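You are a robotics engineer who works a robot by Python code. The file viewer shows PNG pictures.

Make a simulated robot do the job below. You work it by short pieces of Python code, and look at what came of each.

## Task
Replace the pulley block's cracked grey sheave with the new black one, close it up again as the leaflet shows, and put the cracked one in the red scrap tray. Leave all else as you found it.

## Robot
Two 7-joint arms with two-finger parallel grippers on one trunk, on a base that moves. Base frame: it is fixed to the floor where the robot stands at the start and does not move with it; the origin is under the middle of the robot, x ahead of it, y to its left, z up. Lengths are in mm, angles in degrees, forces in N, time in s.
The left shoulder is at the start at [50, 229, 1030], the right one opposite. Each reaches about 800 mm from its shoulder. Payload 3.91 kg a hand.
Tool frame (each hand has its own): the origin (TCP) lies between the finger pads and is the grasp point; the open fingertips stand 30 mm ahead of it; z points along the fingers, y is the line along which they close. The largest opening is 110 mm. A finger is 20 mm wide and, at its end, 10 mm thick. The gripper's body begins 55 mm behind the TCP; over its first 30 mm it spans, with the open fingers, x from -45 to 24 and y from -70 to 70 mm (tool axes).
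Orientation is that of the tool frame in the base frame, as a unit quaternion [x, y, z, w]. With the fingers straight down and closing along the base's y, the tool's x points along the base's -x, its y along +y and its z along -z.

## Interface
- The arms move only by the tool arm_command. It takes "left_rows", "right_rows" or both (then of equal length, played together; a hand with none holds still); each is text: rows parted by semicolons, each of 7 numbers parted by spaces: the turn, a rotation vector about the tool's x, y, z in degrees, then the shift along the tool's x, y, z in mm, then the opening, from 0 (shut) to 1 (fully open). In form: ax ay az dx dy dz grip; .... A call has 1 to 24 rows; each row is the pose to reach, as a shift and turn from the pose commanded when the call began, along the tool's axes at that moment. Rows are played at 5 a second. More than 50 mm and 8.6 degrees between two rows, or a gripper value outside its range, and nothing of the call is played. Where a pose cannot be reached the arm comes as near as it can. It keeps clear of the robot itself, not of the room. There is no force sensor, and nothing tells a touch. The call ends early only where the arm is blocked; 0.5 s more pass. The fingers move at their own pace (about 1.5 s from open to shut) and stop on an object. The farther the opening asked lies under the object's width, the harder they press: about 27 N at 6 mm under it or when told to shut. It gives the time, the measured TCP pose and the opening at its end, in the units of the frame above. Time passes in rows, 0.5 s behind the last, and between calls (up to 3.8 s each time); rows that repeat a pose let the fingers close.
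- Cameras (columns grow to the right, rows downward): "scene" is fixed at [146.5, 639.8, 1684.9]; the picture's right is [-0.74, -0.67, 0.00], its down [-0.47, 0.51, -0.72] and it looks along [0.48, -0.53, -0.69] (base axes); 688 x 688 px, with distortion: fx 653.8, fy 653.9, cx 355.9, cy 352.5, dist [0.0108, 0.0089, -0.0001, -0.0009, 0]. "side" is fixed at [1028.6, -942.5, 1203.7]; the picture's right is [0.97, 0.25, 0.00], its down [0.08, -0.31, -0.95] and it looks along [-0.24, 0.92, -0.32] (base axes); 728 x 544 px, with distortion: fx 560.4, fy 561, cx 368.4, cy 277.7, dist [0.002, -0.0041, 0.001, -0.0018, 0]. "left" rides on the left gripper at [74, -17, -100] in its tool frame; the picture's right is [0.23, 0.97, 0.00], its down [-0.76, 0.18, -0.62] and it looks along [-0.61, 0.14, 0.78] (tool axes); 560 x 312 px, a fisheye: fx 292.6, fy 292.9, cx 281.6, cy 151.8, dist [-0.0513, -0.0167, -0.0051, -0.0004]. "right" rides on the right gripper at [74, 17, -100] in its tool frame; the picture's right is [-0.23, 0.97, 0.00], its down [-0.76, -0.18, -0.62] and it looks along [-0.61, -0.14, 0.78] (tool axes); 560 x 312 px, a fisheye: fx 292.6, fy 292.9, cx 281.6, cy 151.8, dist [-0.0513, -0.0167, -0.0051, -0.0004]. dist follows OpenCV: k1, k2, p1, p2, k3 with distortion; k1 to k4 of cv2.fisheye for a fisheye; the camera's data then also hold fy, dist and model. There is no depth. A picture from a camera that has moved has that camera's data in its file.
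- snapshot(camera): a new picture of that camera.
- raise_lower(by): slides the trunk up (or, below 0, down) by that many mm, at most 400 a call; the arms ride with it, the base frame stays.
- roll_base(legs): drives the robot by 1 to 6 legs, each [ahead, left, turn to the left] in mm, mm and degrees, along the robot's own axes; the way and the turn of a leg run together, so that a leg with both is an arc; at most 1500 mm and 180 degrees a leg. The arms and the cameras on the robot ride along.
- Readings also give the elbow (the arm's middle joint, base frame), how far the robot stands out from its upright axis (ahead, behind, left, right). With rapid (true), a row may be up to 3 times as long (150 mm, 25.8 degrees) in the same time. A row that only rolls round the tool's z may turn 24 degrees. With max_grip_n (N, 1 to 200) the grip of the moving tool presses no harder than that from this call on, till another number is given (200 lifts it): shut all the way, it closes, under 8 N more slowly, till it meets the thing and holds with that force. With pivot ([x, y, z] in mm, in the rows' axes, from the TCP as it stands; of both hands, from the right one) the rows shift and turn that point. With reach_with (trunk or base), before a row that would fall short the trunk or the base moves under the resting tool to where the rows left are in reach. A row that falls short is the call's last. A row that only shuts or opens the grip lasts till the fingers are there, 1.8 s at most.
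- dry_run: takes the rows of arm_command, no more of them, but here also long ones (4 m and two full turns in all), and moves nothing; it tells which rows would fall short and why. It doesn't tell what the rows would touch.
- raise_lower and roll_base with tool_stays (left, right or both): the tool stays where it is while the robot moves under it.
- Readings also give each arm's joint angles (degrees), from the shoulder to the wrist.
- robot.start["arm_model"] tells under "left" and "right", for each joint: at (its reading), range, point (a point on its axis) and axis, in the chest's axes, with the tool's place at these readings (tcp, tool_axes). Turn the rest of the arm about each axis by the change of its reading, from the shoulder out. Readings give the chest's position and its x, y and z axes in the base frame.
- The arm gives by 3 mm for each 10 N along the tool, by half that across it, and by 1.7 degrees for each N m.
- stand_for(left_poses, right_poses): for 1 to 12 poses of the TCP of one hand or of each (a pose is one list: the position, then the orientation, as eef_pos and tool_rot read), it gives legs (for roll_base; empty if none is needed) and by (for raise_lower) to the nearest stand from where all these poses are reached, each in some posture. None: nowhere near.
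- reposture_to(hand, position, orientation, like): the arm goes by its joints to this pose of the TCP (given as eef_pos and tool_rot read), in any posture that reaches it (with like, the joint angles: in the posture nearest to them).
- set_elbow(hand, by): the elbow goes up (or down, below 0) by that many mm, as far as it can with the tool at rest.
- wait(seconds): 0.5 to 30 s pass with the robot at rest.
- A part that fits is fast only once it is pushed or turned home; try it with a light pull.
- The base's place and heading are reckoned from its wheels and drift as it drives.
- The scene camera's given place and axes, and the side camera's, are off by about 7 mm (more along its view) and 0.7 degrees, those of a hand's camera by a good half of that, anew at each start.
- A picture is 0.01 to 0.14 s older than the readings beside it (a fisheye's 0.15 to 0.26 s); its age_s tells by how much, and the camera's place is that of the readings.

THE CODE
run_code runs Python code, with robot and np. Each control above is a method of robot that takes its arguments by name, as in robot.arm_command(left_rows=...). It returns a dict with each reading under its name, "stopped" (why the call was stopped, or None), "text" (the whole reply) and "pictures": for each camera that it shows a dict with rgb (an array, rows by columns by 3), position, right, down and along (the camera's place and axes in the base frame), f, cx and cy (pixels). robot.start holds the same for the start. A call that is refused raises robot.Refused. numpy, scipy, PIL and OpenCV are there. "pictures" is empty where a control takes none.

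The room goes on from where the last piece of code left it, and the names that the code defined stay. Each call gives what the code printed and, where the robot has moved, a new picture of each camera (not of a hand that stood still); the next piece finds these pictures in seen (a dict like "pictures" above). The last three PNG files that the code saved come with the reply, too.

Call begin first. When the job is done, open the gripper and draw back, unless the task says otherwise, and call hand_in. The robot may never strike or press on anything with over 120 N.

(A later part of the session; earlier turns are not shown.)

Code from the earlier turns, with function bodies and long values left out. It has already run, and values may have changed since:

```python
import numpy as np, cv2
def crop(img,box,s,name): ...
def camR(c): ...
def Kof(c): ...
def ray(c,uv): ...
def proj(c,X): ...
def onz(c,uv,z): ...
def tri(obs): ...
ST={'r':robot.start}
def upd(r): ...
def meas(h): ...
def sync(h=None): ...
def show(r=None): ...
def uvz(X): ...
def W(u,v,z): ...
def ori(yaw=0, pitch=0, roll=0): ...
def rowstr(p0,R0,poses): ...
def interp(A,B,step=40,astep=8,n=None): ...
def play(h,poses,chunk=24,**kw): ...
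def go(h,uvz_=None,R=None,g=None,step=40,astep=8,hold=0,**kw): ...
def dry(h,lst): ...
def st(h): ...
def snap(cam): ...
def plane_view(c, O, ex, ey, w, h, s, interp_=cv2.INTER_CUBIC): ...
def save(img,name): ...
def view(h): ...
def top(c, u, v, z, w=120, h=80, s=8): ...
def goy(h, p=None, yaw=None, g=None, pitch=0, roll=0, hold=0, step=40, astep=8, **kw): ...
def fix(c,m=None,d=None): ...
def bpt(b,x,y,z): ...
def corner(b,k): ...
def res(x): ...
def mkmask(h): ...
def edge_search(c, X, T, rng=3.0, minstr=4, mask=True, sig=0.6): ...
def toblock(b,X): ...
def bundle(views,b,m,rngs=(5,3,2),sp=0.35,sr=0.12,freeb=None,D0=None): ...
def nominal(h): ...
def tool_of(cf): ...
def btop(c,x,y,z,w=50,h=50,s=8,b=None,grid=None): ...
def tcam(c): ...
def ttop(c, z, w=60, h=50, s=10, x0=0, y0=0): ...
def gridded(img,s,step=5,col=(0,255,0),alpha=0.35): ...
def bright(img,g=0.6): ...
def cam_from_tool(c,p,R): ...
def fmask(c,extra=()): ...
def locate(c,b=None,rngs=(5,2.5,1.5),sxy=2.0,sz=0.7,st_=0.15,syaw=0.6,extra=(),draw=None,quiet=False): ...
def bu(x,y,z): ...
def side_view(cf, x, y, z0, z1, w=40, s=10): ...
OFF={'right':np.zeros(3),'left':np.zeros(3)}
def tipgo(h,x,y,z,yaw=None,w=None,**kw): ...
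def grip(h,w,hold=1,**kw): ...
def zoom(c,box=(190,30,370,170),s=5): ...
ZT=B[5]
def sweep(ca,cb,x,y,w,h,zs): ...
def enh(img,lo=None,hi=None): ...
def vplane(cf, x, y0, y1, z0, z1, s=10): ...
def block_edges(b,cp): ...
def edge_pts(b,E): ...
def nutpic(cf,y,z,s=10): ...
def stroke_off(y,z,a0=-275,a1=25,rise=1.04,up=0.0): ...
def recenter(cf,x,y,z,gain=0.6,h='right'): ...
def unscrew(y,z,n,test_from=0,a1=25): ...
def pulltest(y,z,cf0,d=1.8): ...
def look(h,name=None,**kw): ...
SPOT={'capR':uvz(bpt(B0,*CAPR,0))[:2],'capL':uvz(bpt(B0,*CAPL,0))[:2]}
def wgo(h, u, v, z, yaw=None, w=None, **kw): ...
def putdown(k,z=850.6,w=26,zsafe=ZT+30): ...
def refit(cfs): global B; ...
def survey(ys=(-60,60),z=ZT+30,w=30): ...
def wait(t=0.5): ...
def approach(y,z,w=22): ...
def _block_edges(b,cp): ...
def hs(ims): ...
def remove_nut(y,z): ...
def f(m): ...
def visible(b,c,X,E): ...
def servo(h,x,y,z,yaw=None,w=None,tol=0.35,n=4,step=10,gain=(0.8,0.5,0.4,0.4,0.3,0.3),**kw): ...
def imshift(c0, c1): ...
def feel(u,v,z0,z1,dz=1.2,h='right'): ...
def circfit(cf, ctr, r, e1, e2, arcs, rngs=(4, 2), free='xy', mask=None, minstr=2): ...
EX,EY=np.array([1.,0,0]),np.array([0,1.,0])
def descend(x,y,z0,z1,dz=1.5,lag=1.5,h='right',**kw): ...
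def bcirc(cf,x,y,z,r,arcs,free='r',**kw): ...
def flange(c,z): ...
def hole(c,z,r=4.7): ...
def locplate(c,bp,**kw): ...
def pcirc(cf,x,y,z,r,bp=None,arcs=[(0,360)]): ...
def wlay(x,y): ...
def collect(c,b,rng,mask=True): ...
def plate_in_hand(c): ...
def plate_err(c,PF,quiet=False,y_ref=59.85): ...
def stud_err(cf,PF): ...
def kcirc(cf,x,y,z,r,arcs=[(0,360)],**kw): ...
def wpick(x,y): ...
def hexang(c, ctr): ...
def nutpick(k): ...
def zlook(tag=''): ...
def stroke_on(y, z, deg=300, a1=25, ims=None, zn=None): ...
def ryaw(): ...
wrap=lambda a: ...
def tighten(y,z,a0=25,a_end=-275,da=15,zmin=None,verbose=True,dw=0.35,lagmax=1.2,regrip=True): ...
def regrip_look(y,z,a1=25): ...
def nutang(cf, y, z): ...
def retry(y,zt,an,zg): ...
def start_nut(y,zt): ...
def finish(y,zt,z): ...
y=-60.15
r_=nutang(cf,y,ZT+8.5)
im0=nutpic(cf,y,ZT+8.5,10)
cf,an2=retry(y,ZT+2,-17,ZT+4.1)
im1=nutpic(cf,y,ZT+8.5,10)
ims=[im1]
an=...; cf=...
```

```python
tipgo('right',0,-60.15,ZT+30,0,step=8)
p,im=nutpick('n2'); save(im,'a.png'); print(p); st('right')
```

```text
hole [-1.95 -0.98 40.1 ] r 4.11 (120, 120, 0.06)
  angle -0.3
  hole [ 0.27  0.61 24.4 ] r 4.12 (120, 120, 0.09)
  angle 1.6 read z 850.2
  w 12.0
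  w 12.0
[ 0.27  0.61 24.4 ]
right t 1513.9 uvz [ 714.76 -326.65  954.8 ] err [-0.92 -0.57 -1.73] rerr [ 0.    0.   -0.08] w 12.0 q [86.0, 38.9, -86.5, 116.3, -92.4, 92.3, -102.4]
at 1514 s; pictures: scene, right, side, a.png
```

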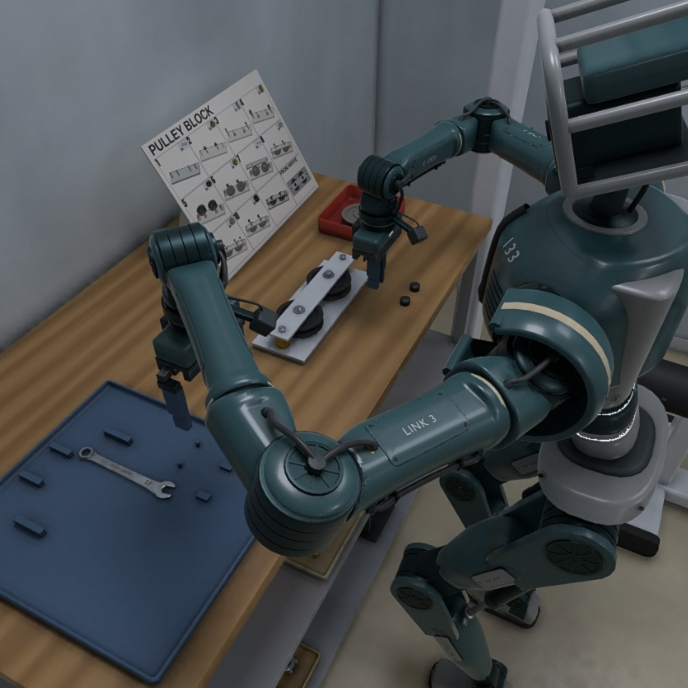

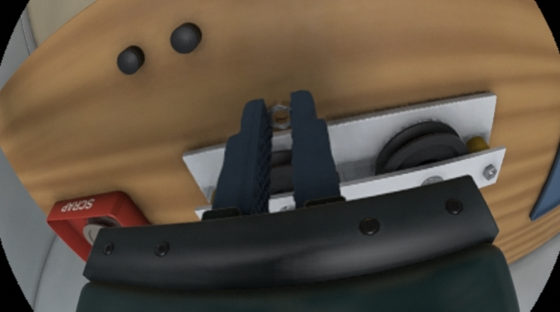

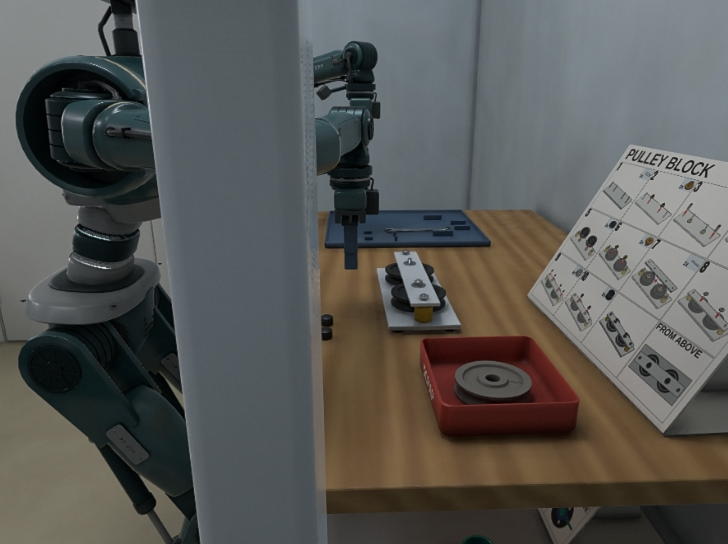

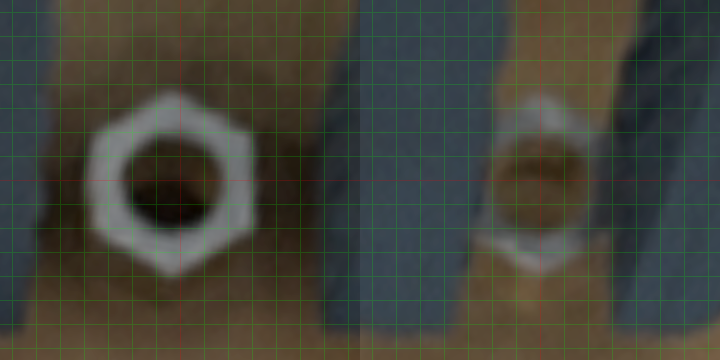

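```python
y=60.15; ok,z=start_nut(y,ZT+2); print(ok,z)
```

```text
hover [  0.05  60.03 912.45]
cmd 911.3 tip [  0.06  60.04 912.43] tilt [0.48 0.24] yaw 24.78
cmd 910.1 tip [ -0.05  59.92 911.57] tilt [0.44 0.22] yaw 24.76
cmd 908.9 tip [ -0.9   59.73 910.1 ] tilt [0.47 0.23] yaw 24.75
cmd 907.7 tip [ -0.54  59.89 908.29] tilt [0.43 0.26] yaw 24.78
cmd 906.5 tip [ -0.49  59.99 907.06] tilt [0.44 0.25] yaw 24.78
cmd 905.3 tip [ -0.82  60.12 906.4 ] tilt [0.35 0.19] yaw 24.76
cmd 904.1 tip [ -0.7   60.35 906.09] tilt [0.34 0.21] yaw 24.80
cmd 903.0 tip [ -0.77  60.22 906.2 ] tilt [0.5  0.27] yaw 24.78
lagging
end tip [ -0.45  61.45 904.  ] yaw 85.5 cmd z 903.1 read 905.6 w 12.0 sdz 0.23
pull tip [ -0.49  61.42 904.04] yaw 85.3 cmd z 906.1 read 905.6 w 12.0 sdz 0.23
caught True
True 904.0045204807961
at 1536 s; pictures: scene, right, side
```

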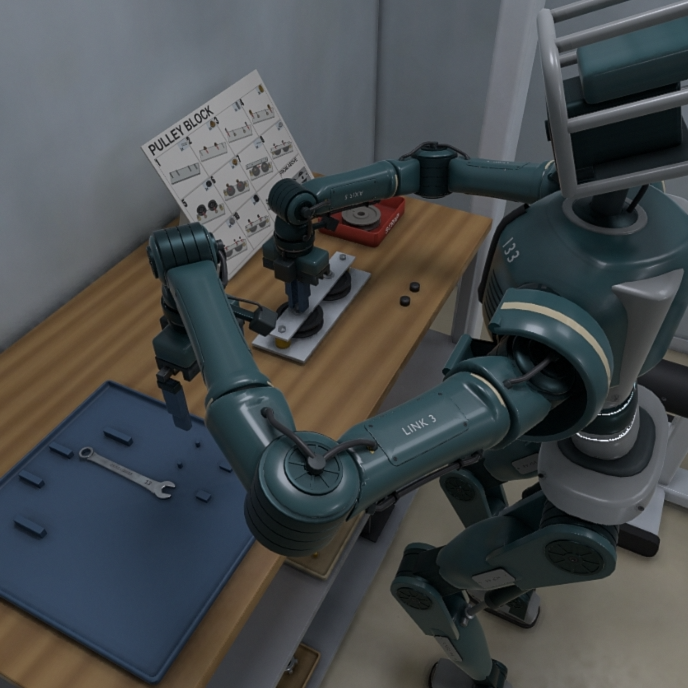

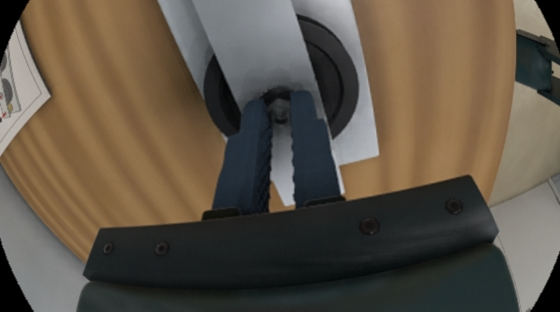

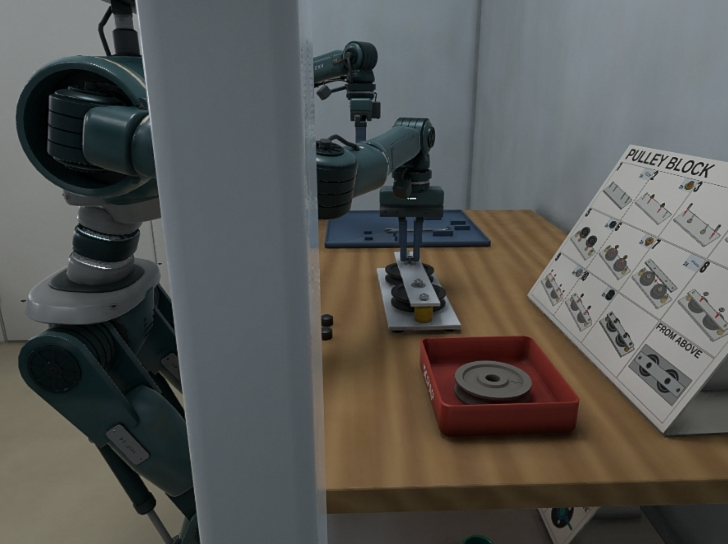

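```python
tipgo('right',0,y,904.8,step=1); grip('right',22,hold=1)
z=905.6; ims=[]
for k in range(4): z=stroke_on(y,z,ims=ims)
cf=regrip_look(y,z); ims.append(nutpic(cf,y,z+5.2,8))
save(hs(ims),'a.png'); print(z)
```

```text
open tip [ -0.18  59.77 905.57] -> tip [ -0.43  61.86 903.54] yaw lag 0.2 w 12.0 12.0 cmd z 904.56
open tip [  0.22  59.96 904.42] -> tip [ -0.48  62.2  902.49] yaw lag 0.3 w 12.2 12.2 cmd z 903.52
open tip [  0.23  59.51 903.33] -> tip [ -0.48  62.11 901.22] yaw lag 0.5 w 12.3 12.3 cmd z 902.48
open tip [ -0.16  60.38 902.24] -> tip [ -0.42  61.85 900.39] yaw lag 0.3 w 12.2 12.2 cmd z 901.43
open tip [ -0.15  60.3  900.98]
901.4333333333335
at 1602 s; pictures: scene, right, side, a.png
```

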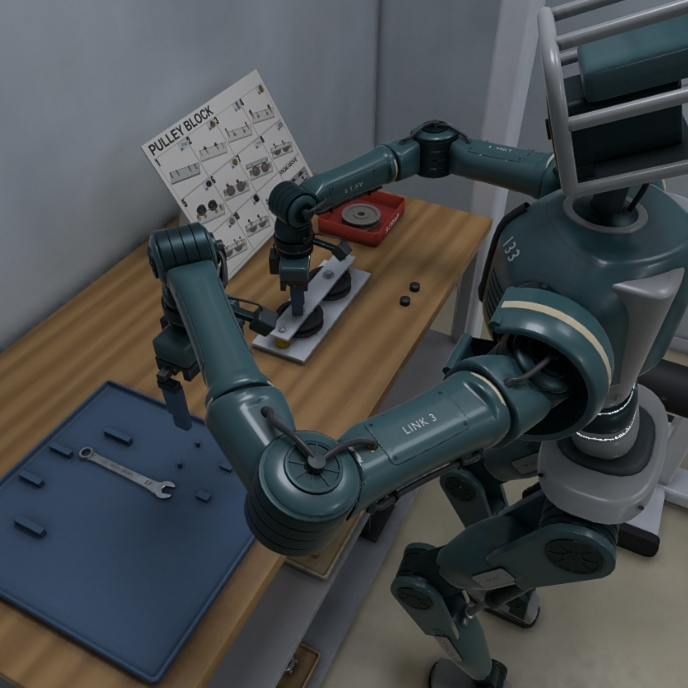

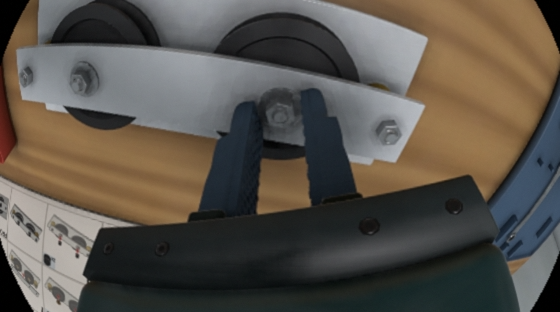

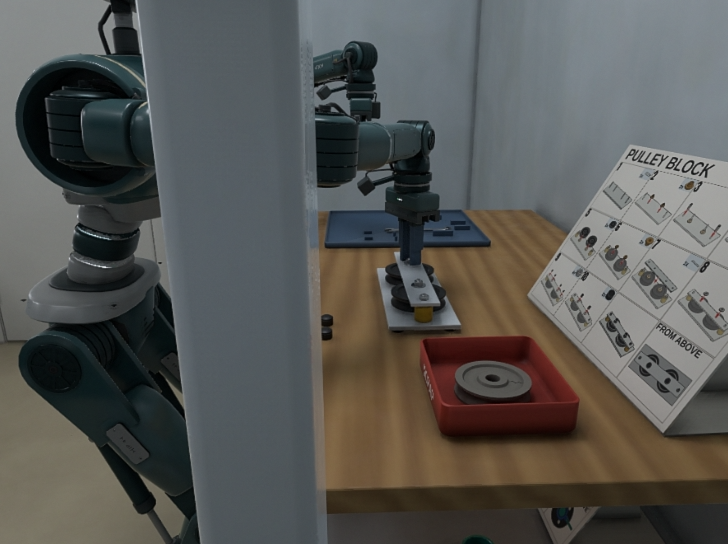

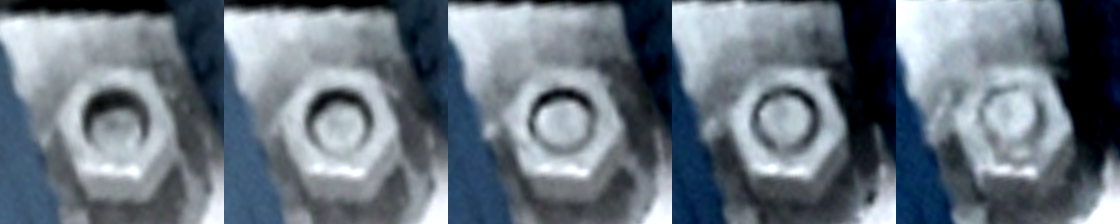

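```python
tipgo('right',0,y,901.7,step=1,hold=1); ims=finish(y,ZT+2,901.7); save(hs(ims),'a.png')
```

```text
5: 0.2/0.1 w12.3 z901.6 | -15: 0.1/-0.1 w12.3 z901.7 | -35: -0.2/-0.2 w12.3 z900.7 | -55: 0.1/-0.1 w12.3 z900.7 | -75: 0.2/-0.1 w12.3 z901.2 | -95: 0.0/0.0 w12.3 z901.0 | -115: 0.2/0.3 w12.3 z900.9 | -135: -0.2/-0.1 w12.3 z900.8 | -155: -0.1/-0.0 w12.3 z900.7 | -175: 0.2/0.2 w12.3 z900.5 | -195: 0.5/0.4 w12.3 z900.3 | -215: 0.1/0.3 w12.3 z900.2 | -235: 0.4/0.3 w12.3 z900.4 | -255: -0.0/0.1 w12.2 z900.4 | -275: 0.4/0.3 w12.2 z899.9
open tip [  0.04  60.19 900.23]
15: 0.0/0.0 w12.2 z899.7 | 5: 0.1/-0.1 w12.7 z899.9 | -5: 0.5/0.4 w12.6 z900.0 | -15: 0.3/0.1 w12.9 z900.1
tight at -15
turned 340 nut angle -6.0
-11: 0.7/0.4 w12.3 z900.1 | -16: 0.4/0.1 w12.3 z900.1 | -21: 0.4/0.4 w13.0 z899.9
tight at -21.0
nut angle (np.float64(25.193547754009092), np.float64(-11.0), -0.8, -0.4)
at 1652 s; pictures: scene, right, side, a.png
```

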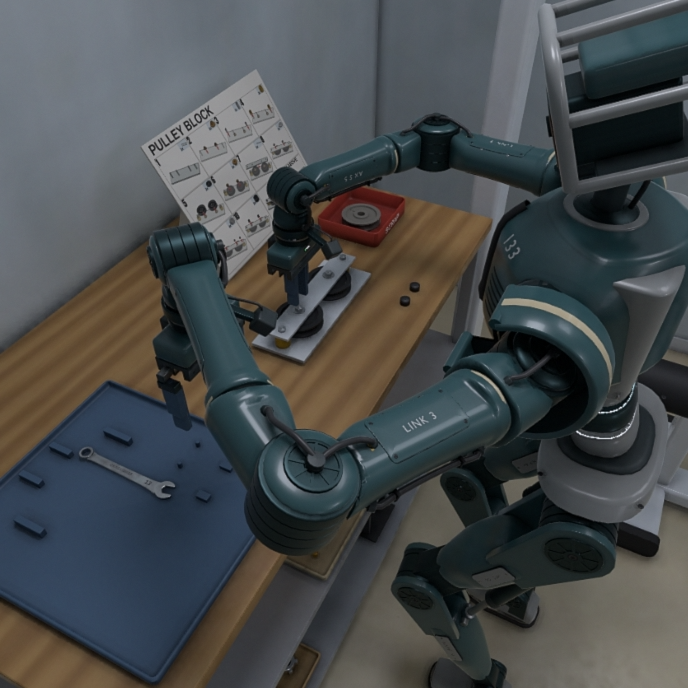

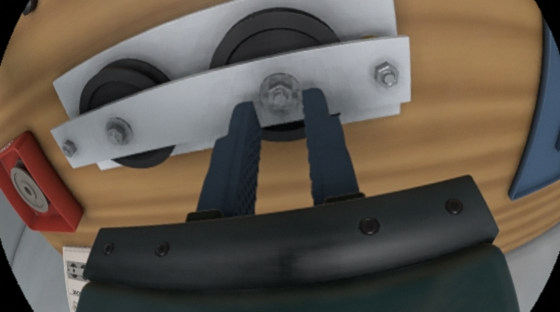

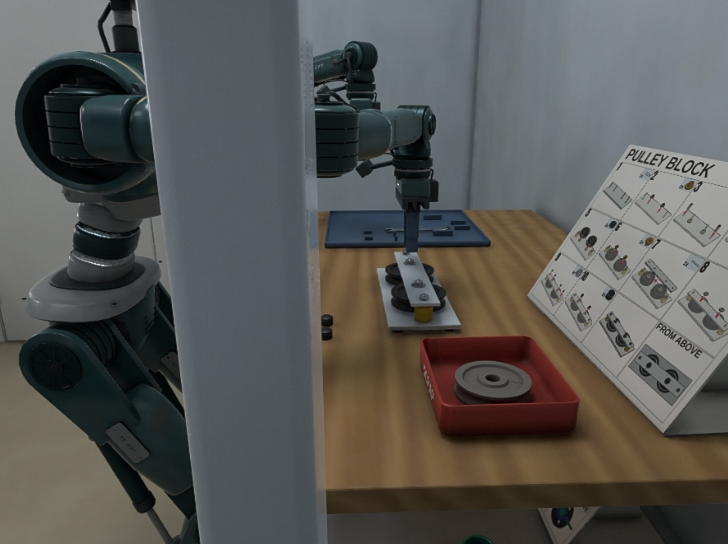

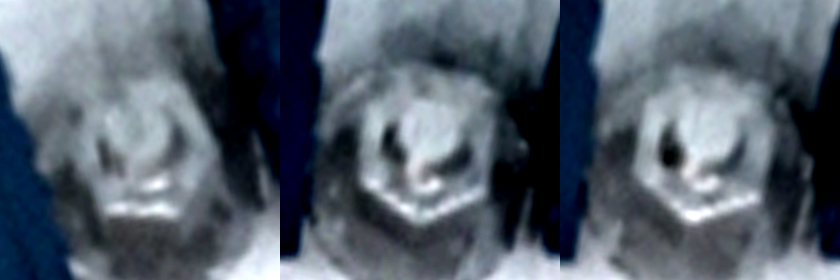

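```python
tipgo('right',0,y,ZT+12,0,w=24,step=6,hold=1); tipgo('right',0,y,ZT+4.3,0,step=3,hold=2)
ims=[]; an=-11
for k in range(3):
    cf,an_=retry(y,ZT+2,an,ZT+4.1)
    ims.append(nutpic(cf,y,ZT+8.5,10))
    if an_>0: an_-=60
    if abs(an_-an)<=1: an=an_; break
    an=an_
print(an)
save(hs(ims),'a.png'); tipgo('right',0,y,ZT+30,0,step=8)
```

```text
-16: 0.4/0.2 w12.4 z900.9 | -21: 0.5/0.4 w12.7 z900.7 | -26: 0.1/0.0 w13.1 z900.8
tight at -26
nut angle (np.float64(22.732461676541124), np.float64(-14.0), -0.8, -0.4)
-19: 0.4/0.1 w12.6 z900.5 | -24: 0.3/0.1 w12.9 z900.6
tight at -24.0
nut angle (np.float64(23.33665013481353), np.float64(-15.0), -0.8, -0.4)
-15.0
at 1669 s; pictures: scene, side, a.png
```

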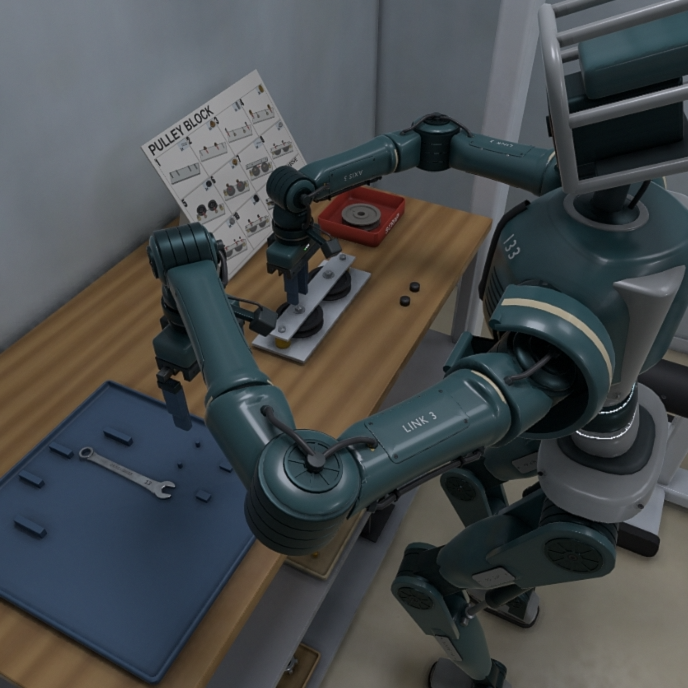

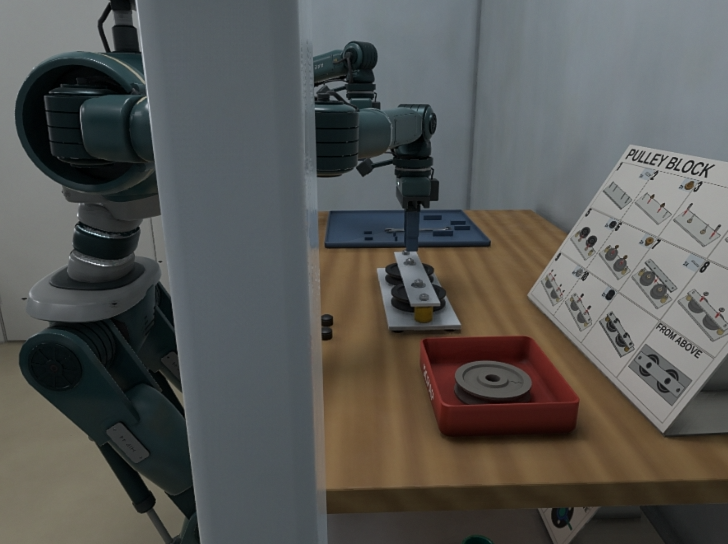

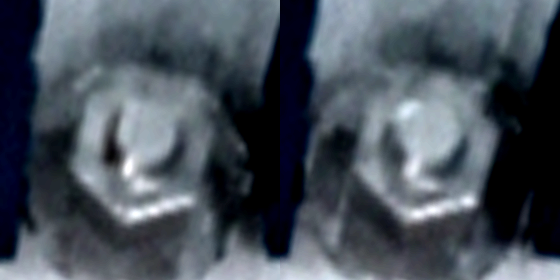

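```python
ims=[]
for y in (123.25,-123.25):
    tipgo('right',0,y,ZT+30,0,w=24,step=20,hold=2)
    cf=servo('right',0,y,ZT+14,0,n=3,tol=0.5,step=6,quiet=True); print(y,cf['tip'])
    tipgo('right',0,y,ZT+2.8,0,step=3,hold=3); cf=look('right',quiet=True); r_=nutang(cf,y,ZT+6.5); print('before',r_,cf['tip'])
    ims.append(nutpic(cf,y,ZT+6.5,8)); an=r_[1]
    for k in range(2):
        cf,an_=retry(y,ZT,an,ZT+2.3)
        ims.append(nutpic(cf,y,ZT+6.5,8))
        if an_>5: an_-=60
        d=abs(an_-an); an=an_
        if d<=1: break
    tipgo('right',0,y,ZT+30,0,step=8)
save(hs(ims),'a.png')
```

```text
123.25 [ -0.34 123.1  910.27]
before (np.float64(24.82875879436319), np.float64(-9.0), -0.8, 0) [ -0.71 122.99 899.6 ]
-14: 0.7/0.7 w12.3 z899.3 | -19: 0.6/0.5 w12.4 z899.0 | -24: 0.2/0.4 w12.5 z899.0 | -29: 0.7/0.5 w12.7 z898.3 | -34: 0.5/0.3 w13.3 z898.5
tight at -34.0
nut angle (np.float64(23.274967676654924), np.float64(-21.0), -0.8, 0)
-26: -0.0/0.2 w12.5 z898.7 | -31: 0.4/0.1 w13.1 z898.6
tight at -31.0
nut angle (np.float64(25.923783041788017), np.float64(-21.0), -0.8, 0)
-123.25 [   0.05 -123.7   910.09]
before (np.float64(25.096605515075897), np.float64(-10.0), -0.8, 0) [  -0.67 -123.12  898.53]
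-15: 0.5/0.5 w12.5 z898.3 | -20: 0.4/0.4 w12.6 z898.0 | -25: 0.5/0.5 w12.6 z898.0 | -30: 0.5/0.4 w13.0 z897.1 | -35: 0.2/0.1 w13.2 z897.3
tight at -35.0
nut angle (np.float64(24.786701866970354), np.float64(-21.0), -0.8, 0)
-26: 0.3/0.4 w12.5 z899.0 | -31: 0.2/0.2 w12.9 z897.6 | -36: 0.5/0.3 w13.3 z897.5
tight at -36.0
nut angle (np.float64(24.541804900746207), np.float64(-21.0), -0.8, 0)
at 1719 s; pictures: scene, right, side, a.png
```

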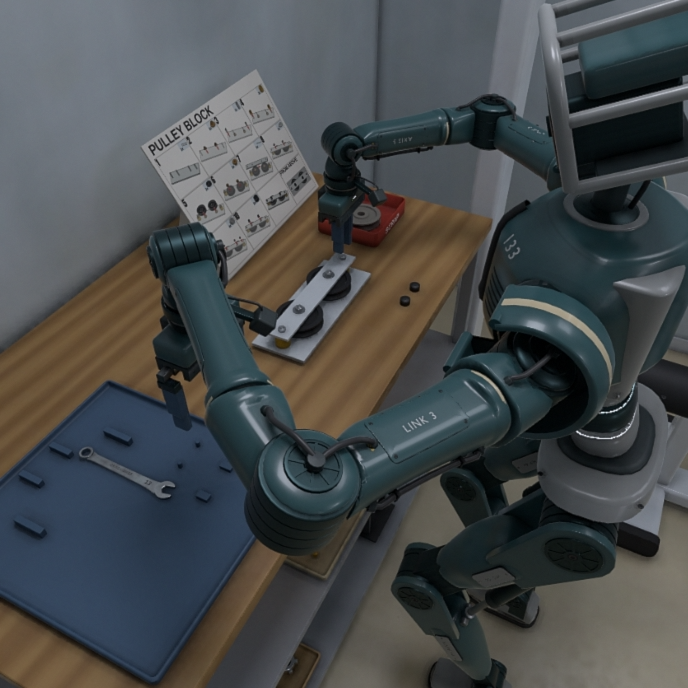

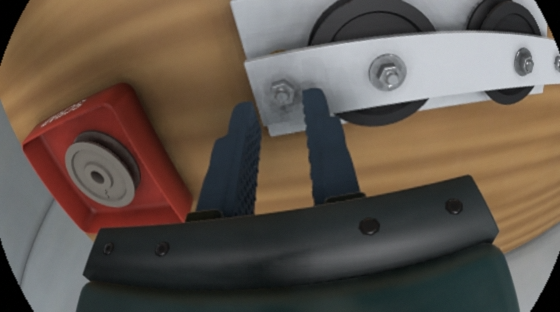

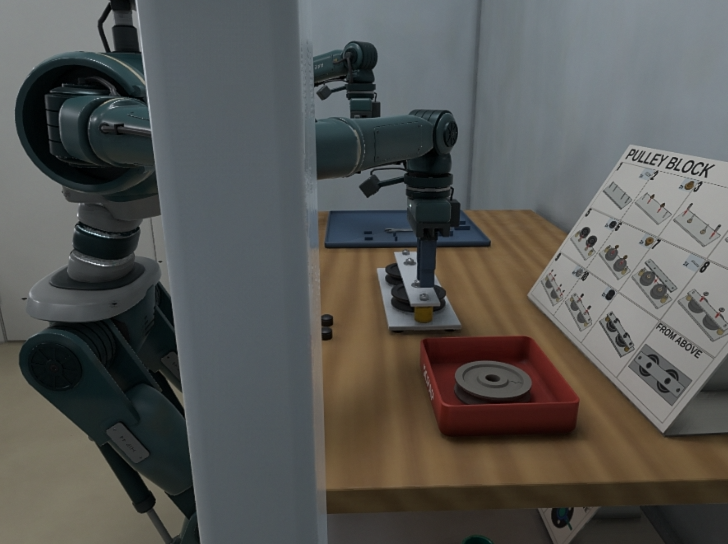

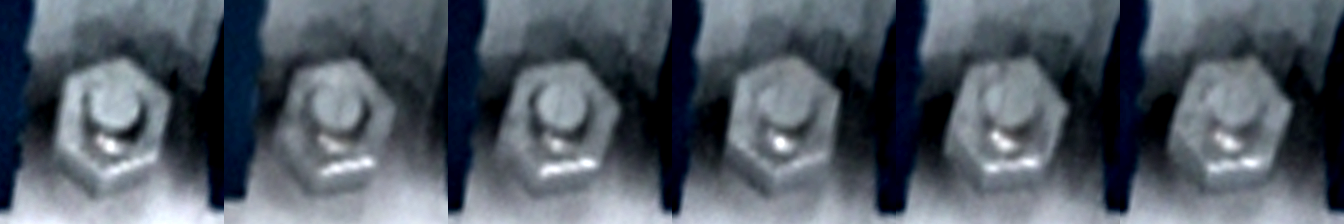

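```python
ims=[]; ANG={}
for y in (-60.15,60.15):
    tipgo('right',0,y,ZT+30,0,w=24,step=20,hold=2)
    cf=servo('right',0,y,ZT+16,0,n=3,tol=0.5,step=6,quiet=True); print(y,cf['tip'])
    tipgo('right',0,y,ZT+4.8,0,step=3,hold=3); cf=look('right',quiet=True); r_=nutang(cf,y,ZT+8.5); print('before',r_,cf['tip'])
    ims.append(nutpic(cf,y,ZT+8.5,8)); an=r_[1]
    if an>5: an-=60
    for k in range(3):
        cf,an_=retry(y,ZT+2,an,ZT+4.3)
        ims.append(nutpic(cf,y,ZT+8.5,8))
        if an_>5: an_-=60
        d=abs(an_-an); an=an_
        if d<=1: break
    ANG[y]=an
    tipgo('right',0,y,ZT+30,0,step=8)
save(hs(ims),'a.png'); print(ANG)
```

```text
-60.15 [ -1.13 -60.17 912.19]
before (np.float64(24.27907406296978), np.float64(-29.0), -0.8, 0.4) [ -0.61 -60.15 901.35]
-34: 0.6/0.4 w12.4 z899.4 | -39: 0.6/0.4 w12.7 z899.4
tight at -39.0
nut angle (np.float64(24.490205520613863), np.float64(25.0), -0.8, 0.4)
-40: 0.4/0.1 w12.7 z900.4 | -45: 0.6/0.3 w12.6 z900.5 | -50: 0.2/0.1 w13.5 z900.2
tight at -50.0
nut angle (np.float64(24.517268368421583), np.float64(20.0), -0.8, 0.4)
-45: 0.6/0.3 w12.6 z900.6 | -50: 0.6/0.3 w13.1 z900.9
tight at -50.0
nut angle (np.float64(23.78263651797984), np.float64(22.0), -0.8, 0.4)
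60.15 [ -0.48  60.45 912.7 ]
before (np.float64(27.2033882889096), np.float64(-16.0), -0.8, -0.4) [  0.28  60.7  901.3 ]
-21: 0.6/0.4 w12.6 z900.6 | -26: 0.2/0.1 w13.1 z900.4
tight at -26.0
nut angle (np.float64(25.648658278720383), np.float64(-17.0), -0.8, 0)
{-60.15: np.float64(-38.0), 60.15: np.float64(-17.0)}
at 1765 s; pictures: scene, right, side, a.png
```

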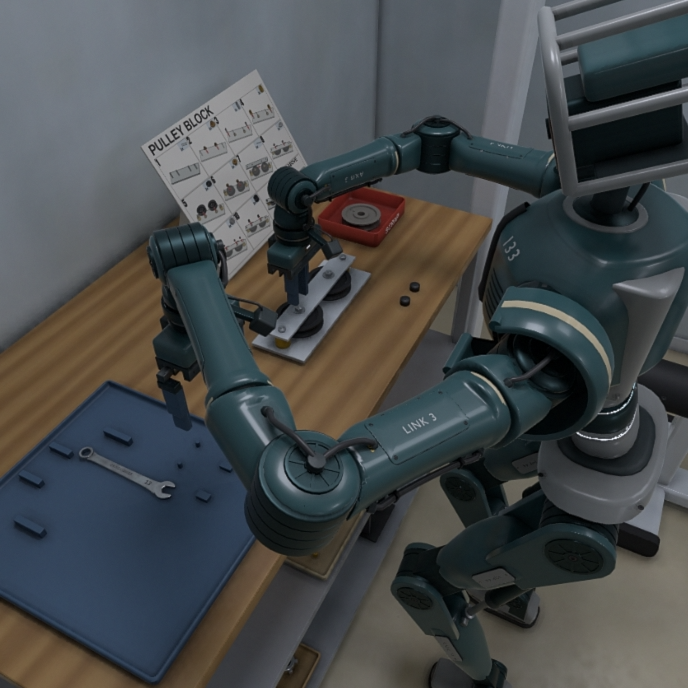

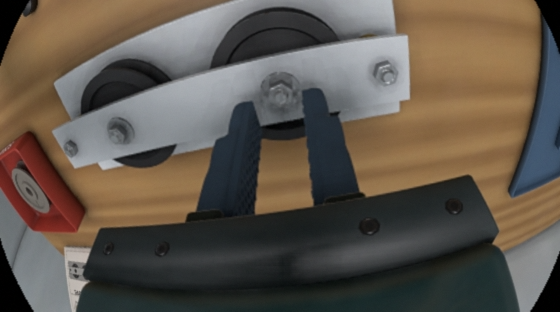

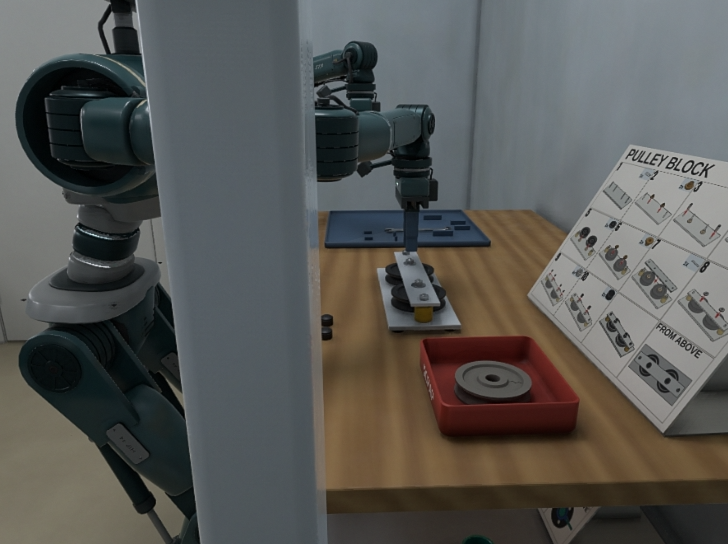

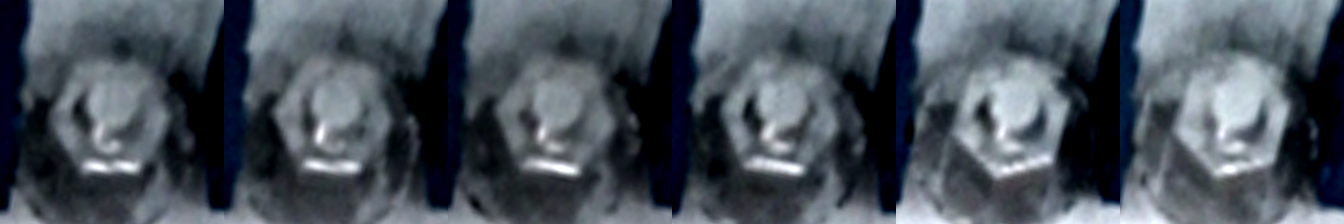

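```python
u,v=SPOT['capR']
wgo('right',u,v,ZT+30,0,w=36,step=25); wgo('right',u,v,875,step=15,hold=4); c=view('right'); st('right')
zt_=30+meas('right')[0][2]-30-0.8-861
print(zt_)
save(hs([gridded(bright(ttop(c,zt_,50,50,10),.6),10,5,alpha=.2),gridded(bright(ttop(c,zt_+11,50,50,10),.6),10,5,alpha=.2)]),'a.png')
```

```text
right t 1768.8 uvz [ 676.55 -434.86  904.9 ] err [ 0.66  1.11 -0.1 ] rerr [ 0.08 -0.24  0.18] w 36.1 q [80.2, 62.1, -91.6, 127.7, -100.1, 84.5, -114.2]
43.10000000000002
at 1769 s; pictures: scene, right, side, a.png
```

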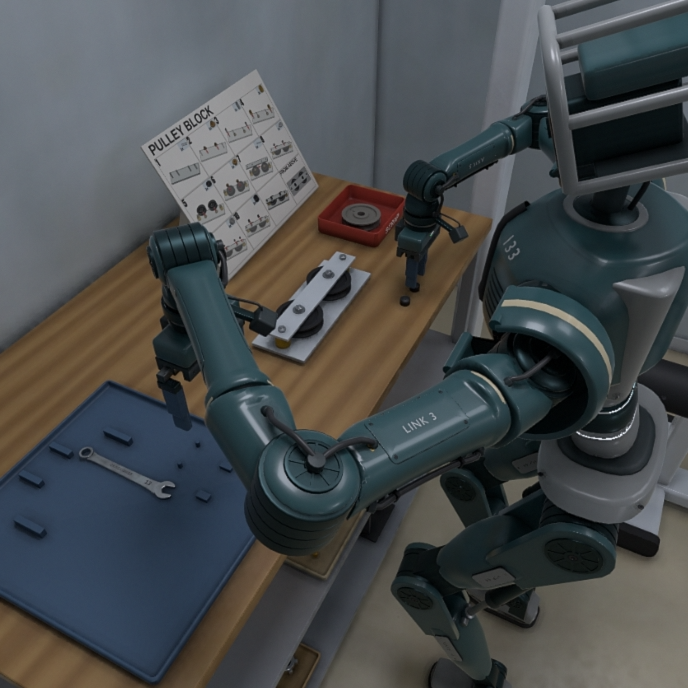

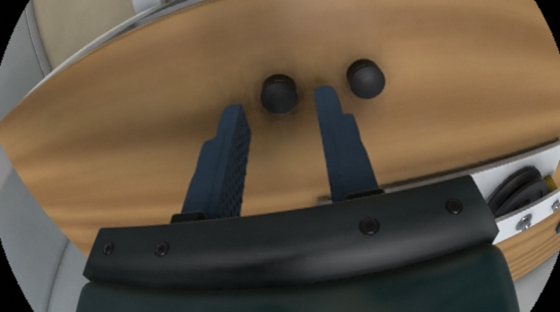

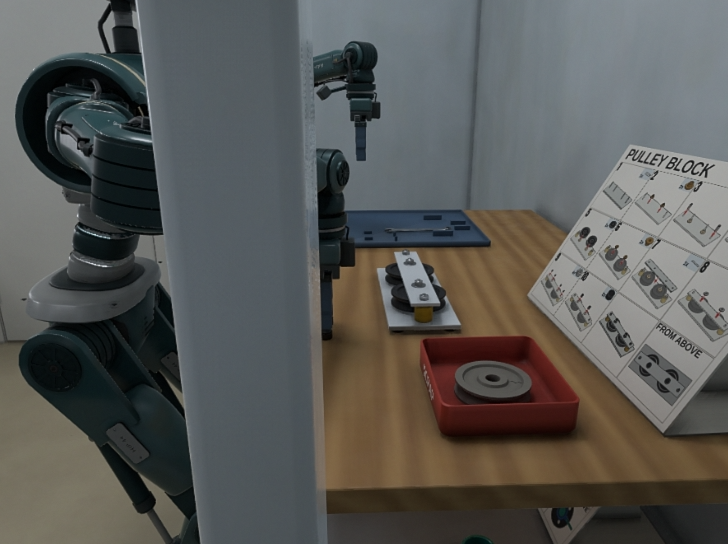

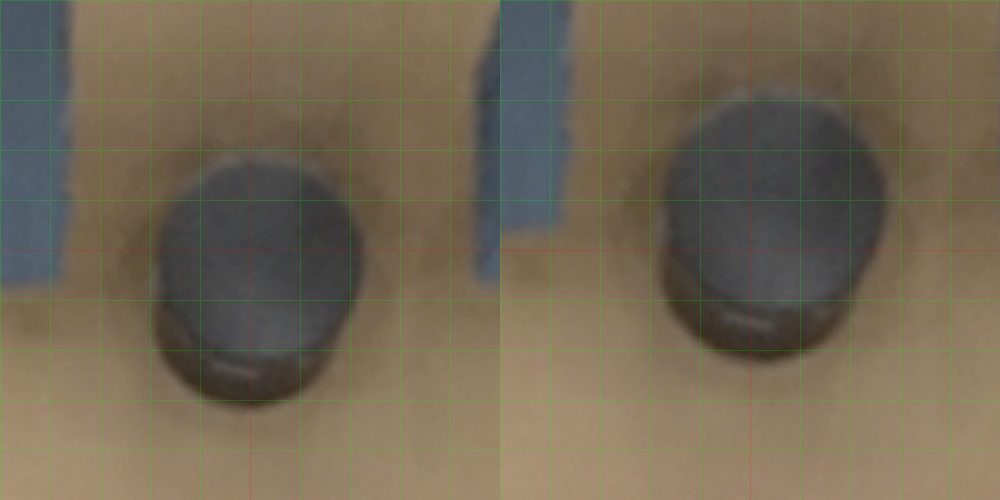

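```python
def capfit(c,zb):
    # zb: plane of the cap's rim in the tool frame
    t=tcam(c)
    p1,r1,i1=circfit(t,np.array([0,0,zb]),10.0,EX,EY,[(-60,75)],free='',rngs=(4,2))
    p2,r2,i2=circfit(t,np.array([0,0,zb-11]),10.0,EX,EY,[(100,290)],free='r',rngs=(4,2))
    print('  rim',p1,i1,' top',p2,'r %.2f'%r2,i2); return p1,p2
p1,p2=capfit(c,zt_+11)
u-=p1[0]; v+=p1[1]
wgo('right',u,v,860,step=5,hold=1); wgo('right',u,v,851.5,step=3,hold=2); wgo('right',u,v,849.0,step=1,hold=3); c=view('right'); st('right')
p1,p2=capfit(c,31)
save(hs([gridded(bright(ttop(c,20,44,44,10),.6),10,2,alpha=.2),gridded(bright(ttop(c,31,44,44,10),.6),10,2,alpha=.2)]),'a.png')
```

```text
rim [ 1.42 -1.13 54.1 ] (45, 45, 0.11)  top [ 1.75 -0.95 43.1 ] r 10.47 (64, 64, 0.14)
right t 1772.4 uvz [ 674.47 -435.91  879.9 ] err [-0.01  1.18  0.9 ] rerr [ 0.1  -0.13  0.3 ] w 36.1 q [77.1, 61.9, -93.4, 126.7, -103.9, 81.8, -114.4]
  rim [-1.25  0.61 31.  ] (45, 45, 0.07)  top [-1.15  0.65 20.  ] r 10.60 (64, 64, 0.13)
at 1772 s; pictures: scene, right, side, a.png
```

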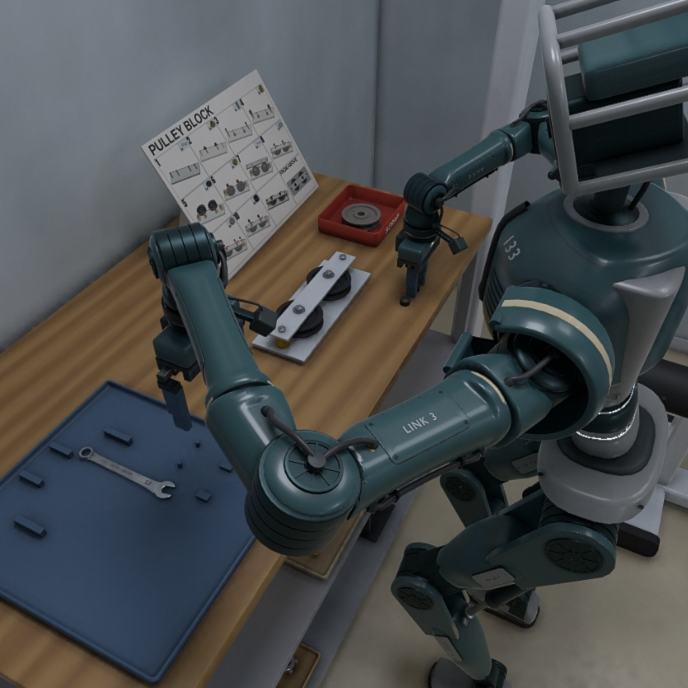

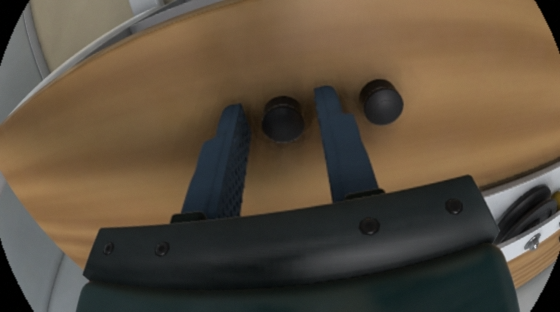

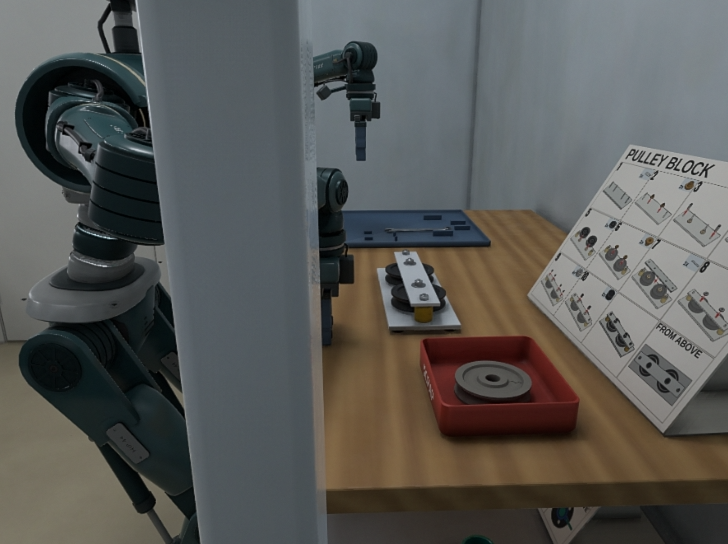

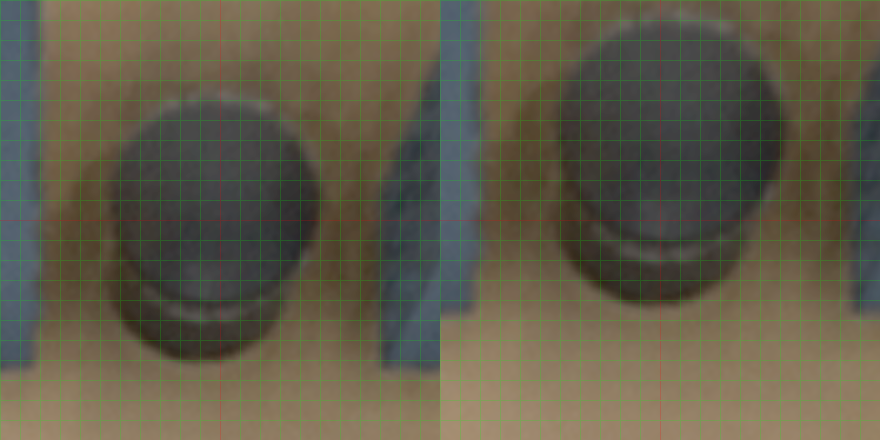

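```python
def capcentre(u,v,p1,p2):
    for i in range(4):
        p=(p1+p2)/2
        if abs(p[0])<0.3 and abs(p[1])<0.6: break
        wgo('right',u,v,852,step=2); u-=p[0]*0.7; v+=p[1]*0.7
        wgo('right',u,v,852,step=2,hold=2); wgo('right',u,v,848.8,step=1,hold=3); c=view('right'); p1,p2=capfit(c,31)
    return u,v
u,v=capcentre(u,v,p1,p2)
wgo('right',u,v,849.6,step=1,hold=1); grip('right',0,hold=2); print('w',ST['r']['right_grip_width'])
wgo('right',u,v,858,step=2); wgo('right',u,v,885,step=10,hold=3); c=view('right'); st('right')
p1,p2=capfit(c,31); cap0=c
save(hs([gridded(bright(ttop(c,20,44,44,10),.6),10,2,alpha=.2),gridded(bright(ttop(c,31,44,44,10),.6),10,2,alpha=.2)]),'a.png')
```

```text
rim [ 0.58 -0.15 31.  ] (45, 45, 0.11)  top [ 0.58 -0.03 20.  ] r 10.61 (64, 64, 0.09)
  rim [-0.45  0.44 31.  ] (45, 45, 0.12)  top [-0.41  0.56 20.  ] r 10.59 (64, 64, 0.22)
  rim [-0.54 -0.41 31.  ] (45, 45, 0.13)  top [-0.48 -0.35 20.  ] r 10.57 (64, 64, 0.12)
  rim [-0.42 -0.03 31.  ] (45, 45, 0.1)  top [-0.3  0.  20. ] r 10.58 (64, 64, 0.15)
w 20.3
right t 1788.5 uvz [ 675.73 -436.6   914.8 ] err [ 0.16  0.04 -0.2 ] rerr [ 0.    0.   -0.17] w 20.3 q [80.3, 62.5, -89.8, 127.9, -98.8, 86.1, -114.0]
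  rim [-0.31 -0.17 31.  ] (45, 45, 0.11)  top [-1.08 -0.36 20.  ] r 10.25 (61, 64, 0.1)
at 1789 s; pictures: scene, right, side, a.png
```

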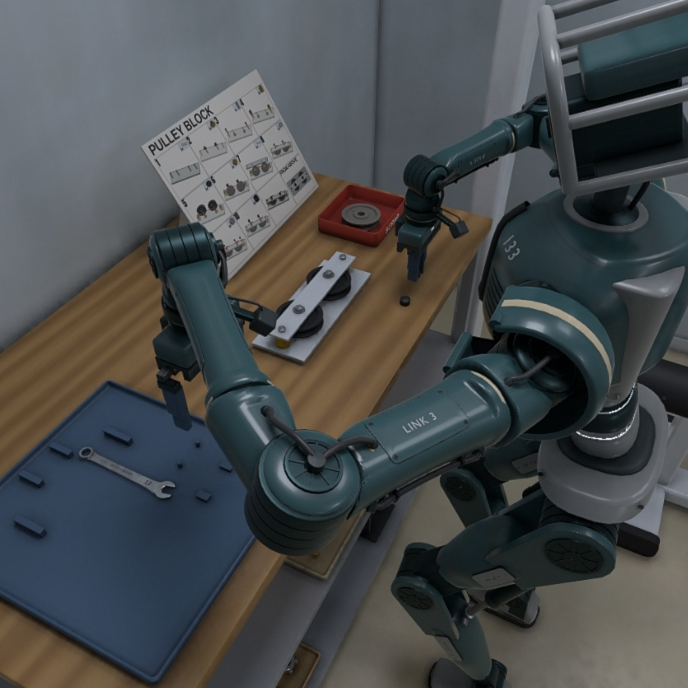

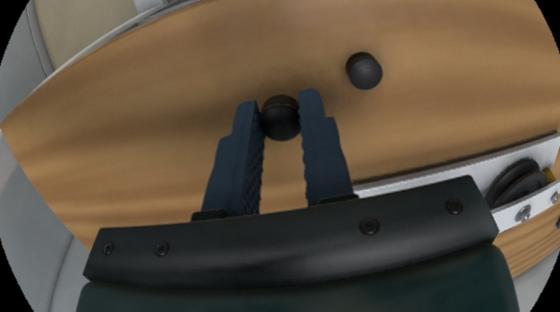

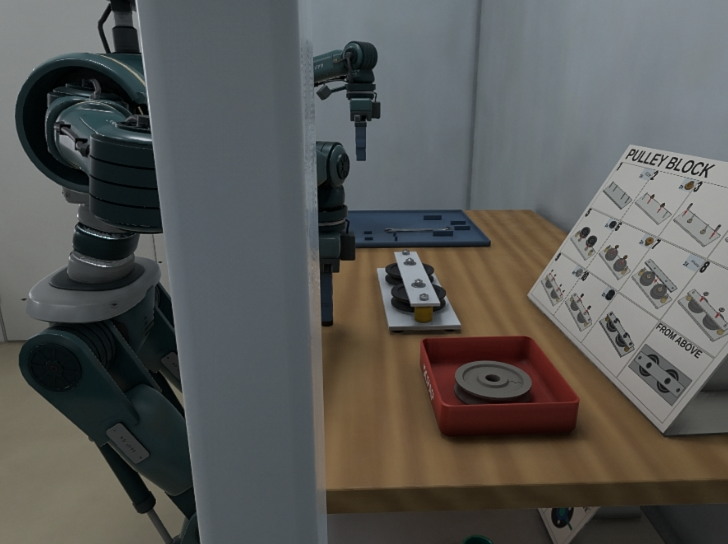

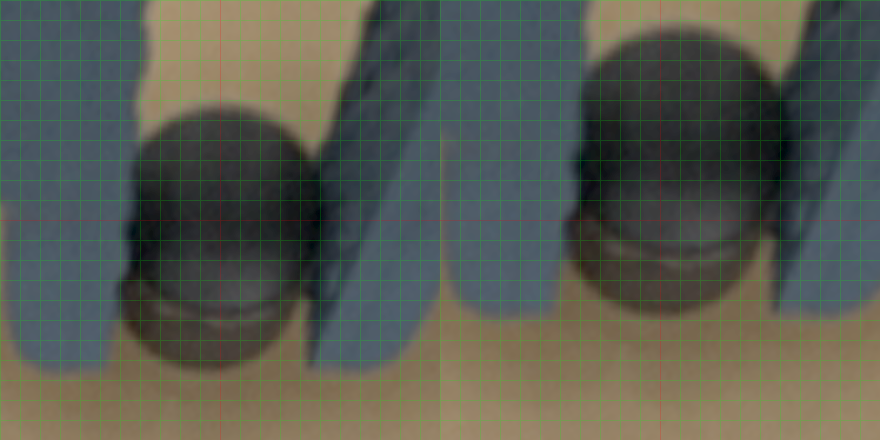

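```python
y=-60.15
wgo('right',u,v,ZT+32,step=20)
tipgo('right',0,y,ZT+32,21,step=25,hold=3)
x0,y0=-0.3,y+0.1
cf=servo('right',x0,y0,ZT+17,n=6,tol=0.35,step=6,quiet=True); print('hover',cf['tip'])
z,cf=descend(x0,y0,ZT+17,ZT+4,dz=1.2,lag=2.2)
print(z-ZT,cf['tip'][2]-ZT)
c=view('right'); p1,p2=capfit(c,31)
save(zoom(c,(220,60,340,160),7),'a.png')
```

```text
hover [ -0.62 -60.44 914.25]
cmd 912.3 tip [ -1.07 -59.75 913.63] tilt [ 0.32 -0.24] yaw 20.94
cmd 911.1 tip [ -0.69 -60.22 911.79] tilt [ 0.3  -0.22] yaw 21.00
cmd 909.9 tip [ -0.83 -60.17 910.38] tilt [ 0.29 -0.22] yaw 20.99
cmd 908.7 tip [ -0.73 -60.17 910.19] tilt [ 0.32 -0.22] yaw 20.99
cmd 907.5 tip [ -0.89 -60.04 909.14] tilt [ 0.35 -0.24] yaw 20.93
cmd 906.3 tip [ -1.26 -59.24 908.04] tilt [ 0.34 -0.22] yaw 20.97
cmd 905.1 tip [ -1.33 -59.19 906.17] tilt [ 0.33 -0.25] yaw 20.95
cmd 903.9 tip [ -0.81 -59.99 905.08] tilt [ 0.28 -0.25] yaw 21.00
cmd 902.7 tip [ -0.97 -59.51 904.49] tilt [ 0.32 -0.24] yaw 21.00
cmd 901.5 tip [ -0.9  -59.59 902.35] tilt [ 0.31 -0.21] yaw 21.02
cmd 900.5 tip [ -1.7  -59.8  901.56] tilt [ 0.32 -0.24] yaw 21.04
4.0 5.030597225784959
  rim [ 1.45 -1.02 31.  ] (42, 45, 0.43)  top [-1.02 -0.35 20.  ] r 10.31 (55, 64, 0.15)
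at 1804 s; pictures: scene, right, side, a.png
```

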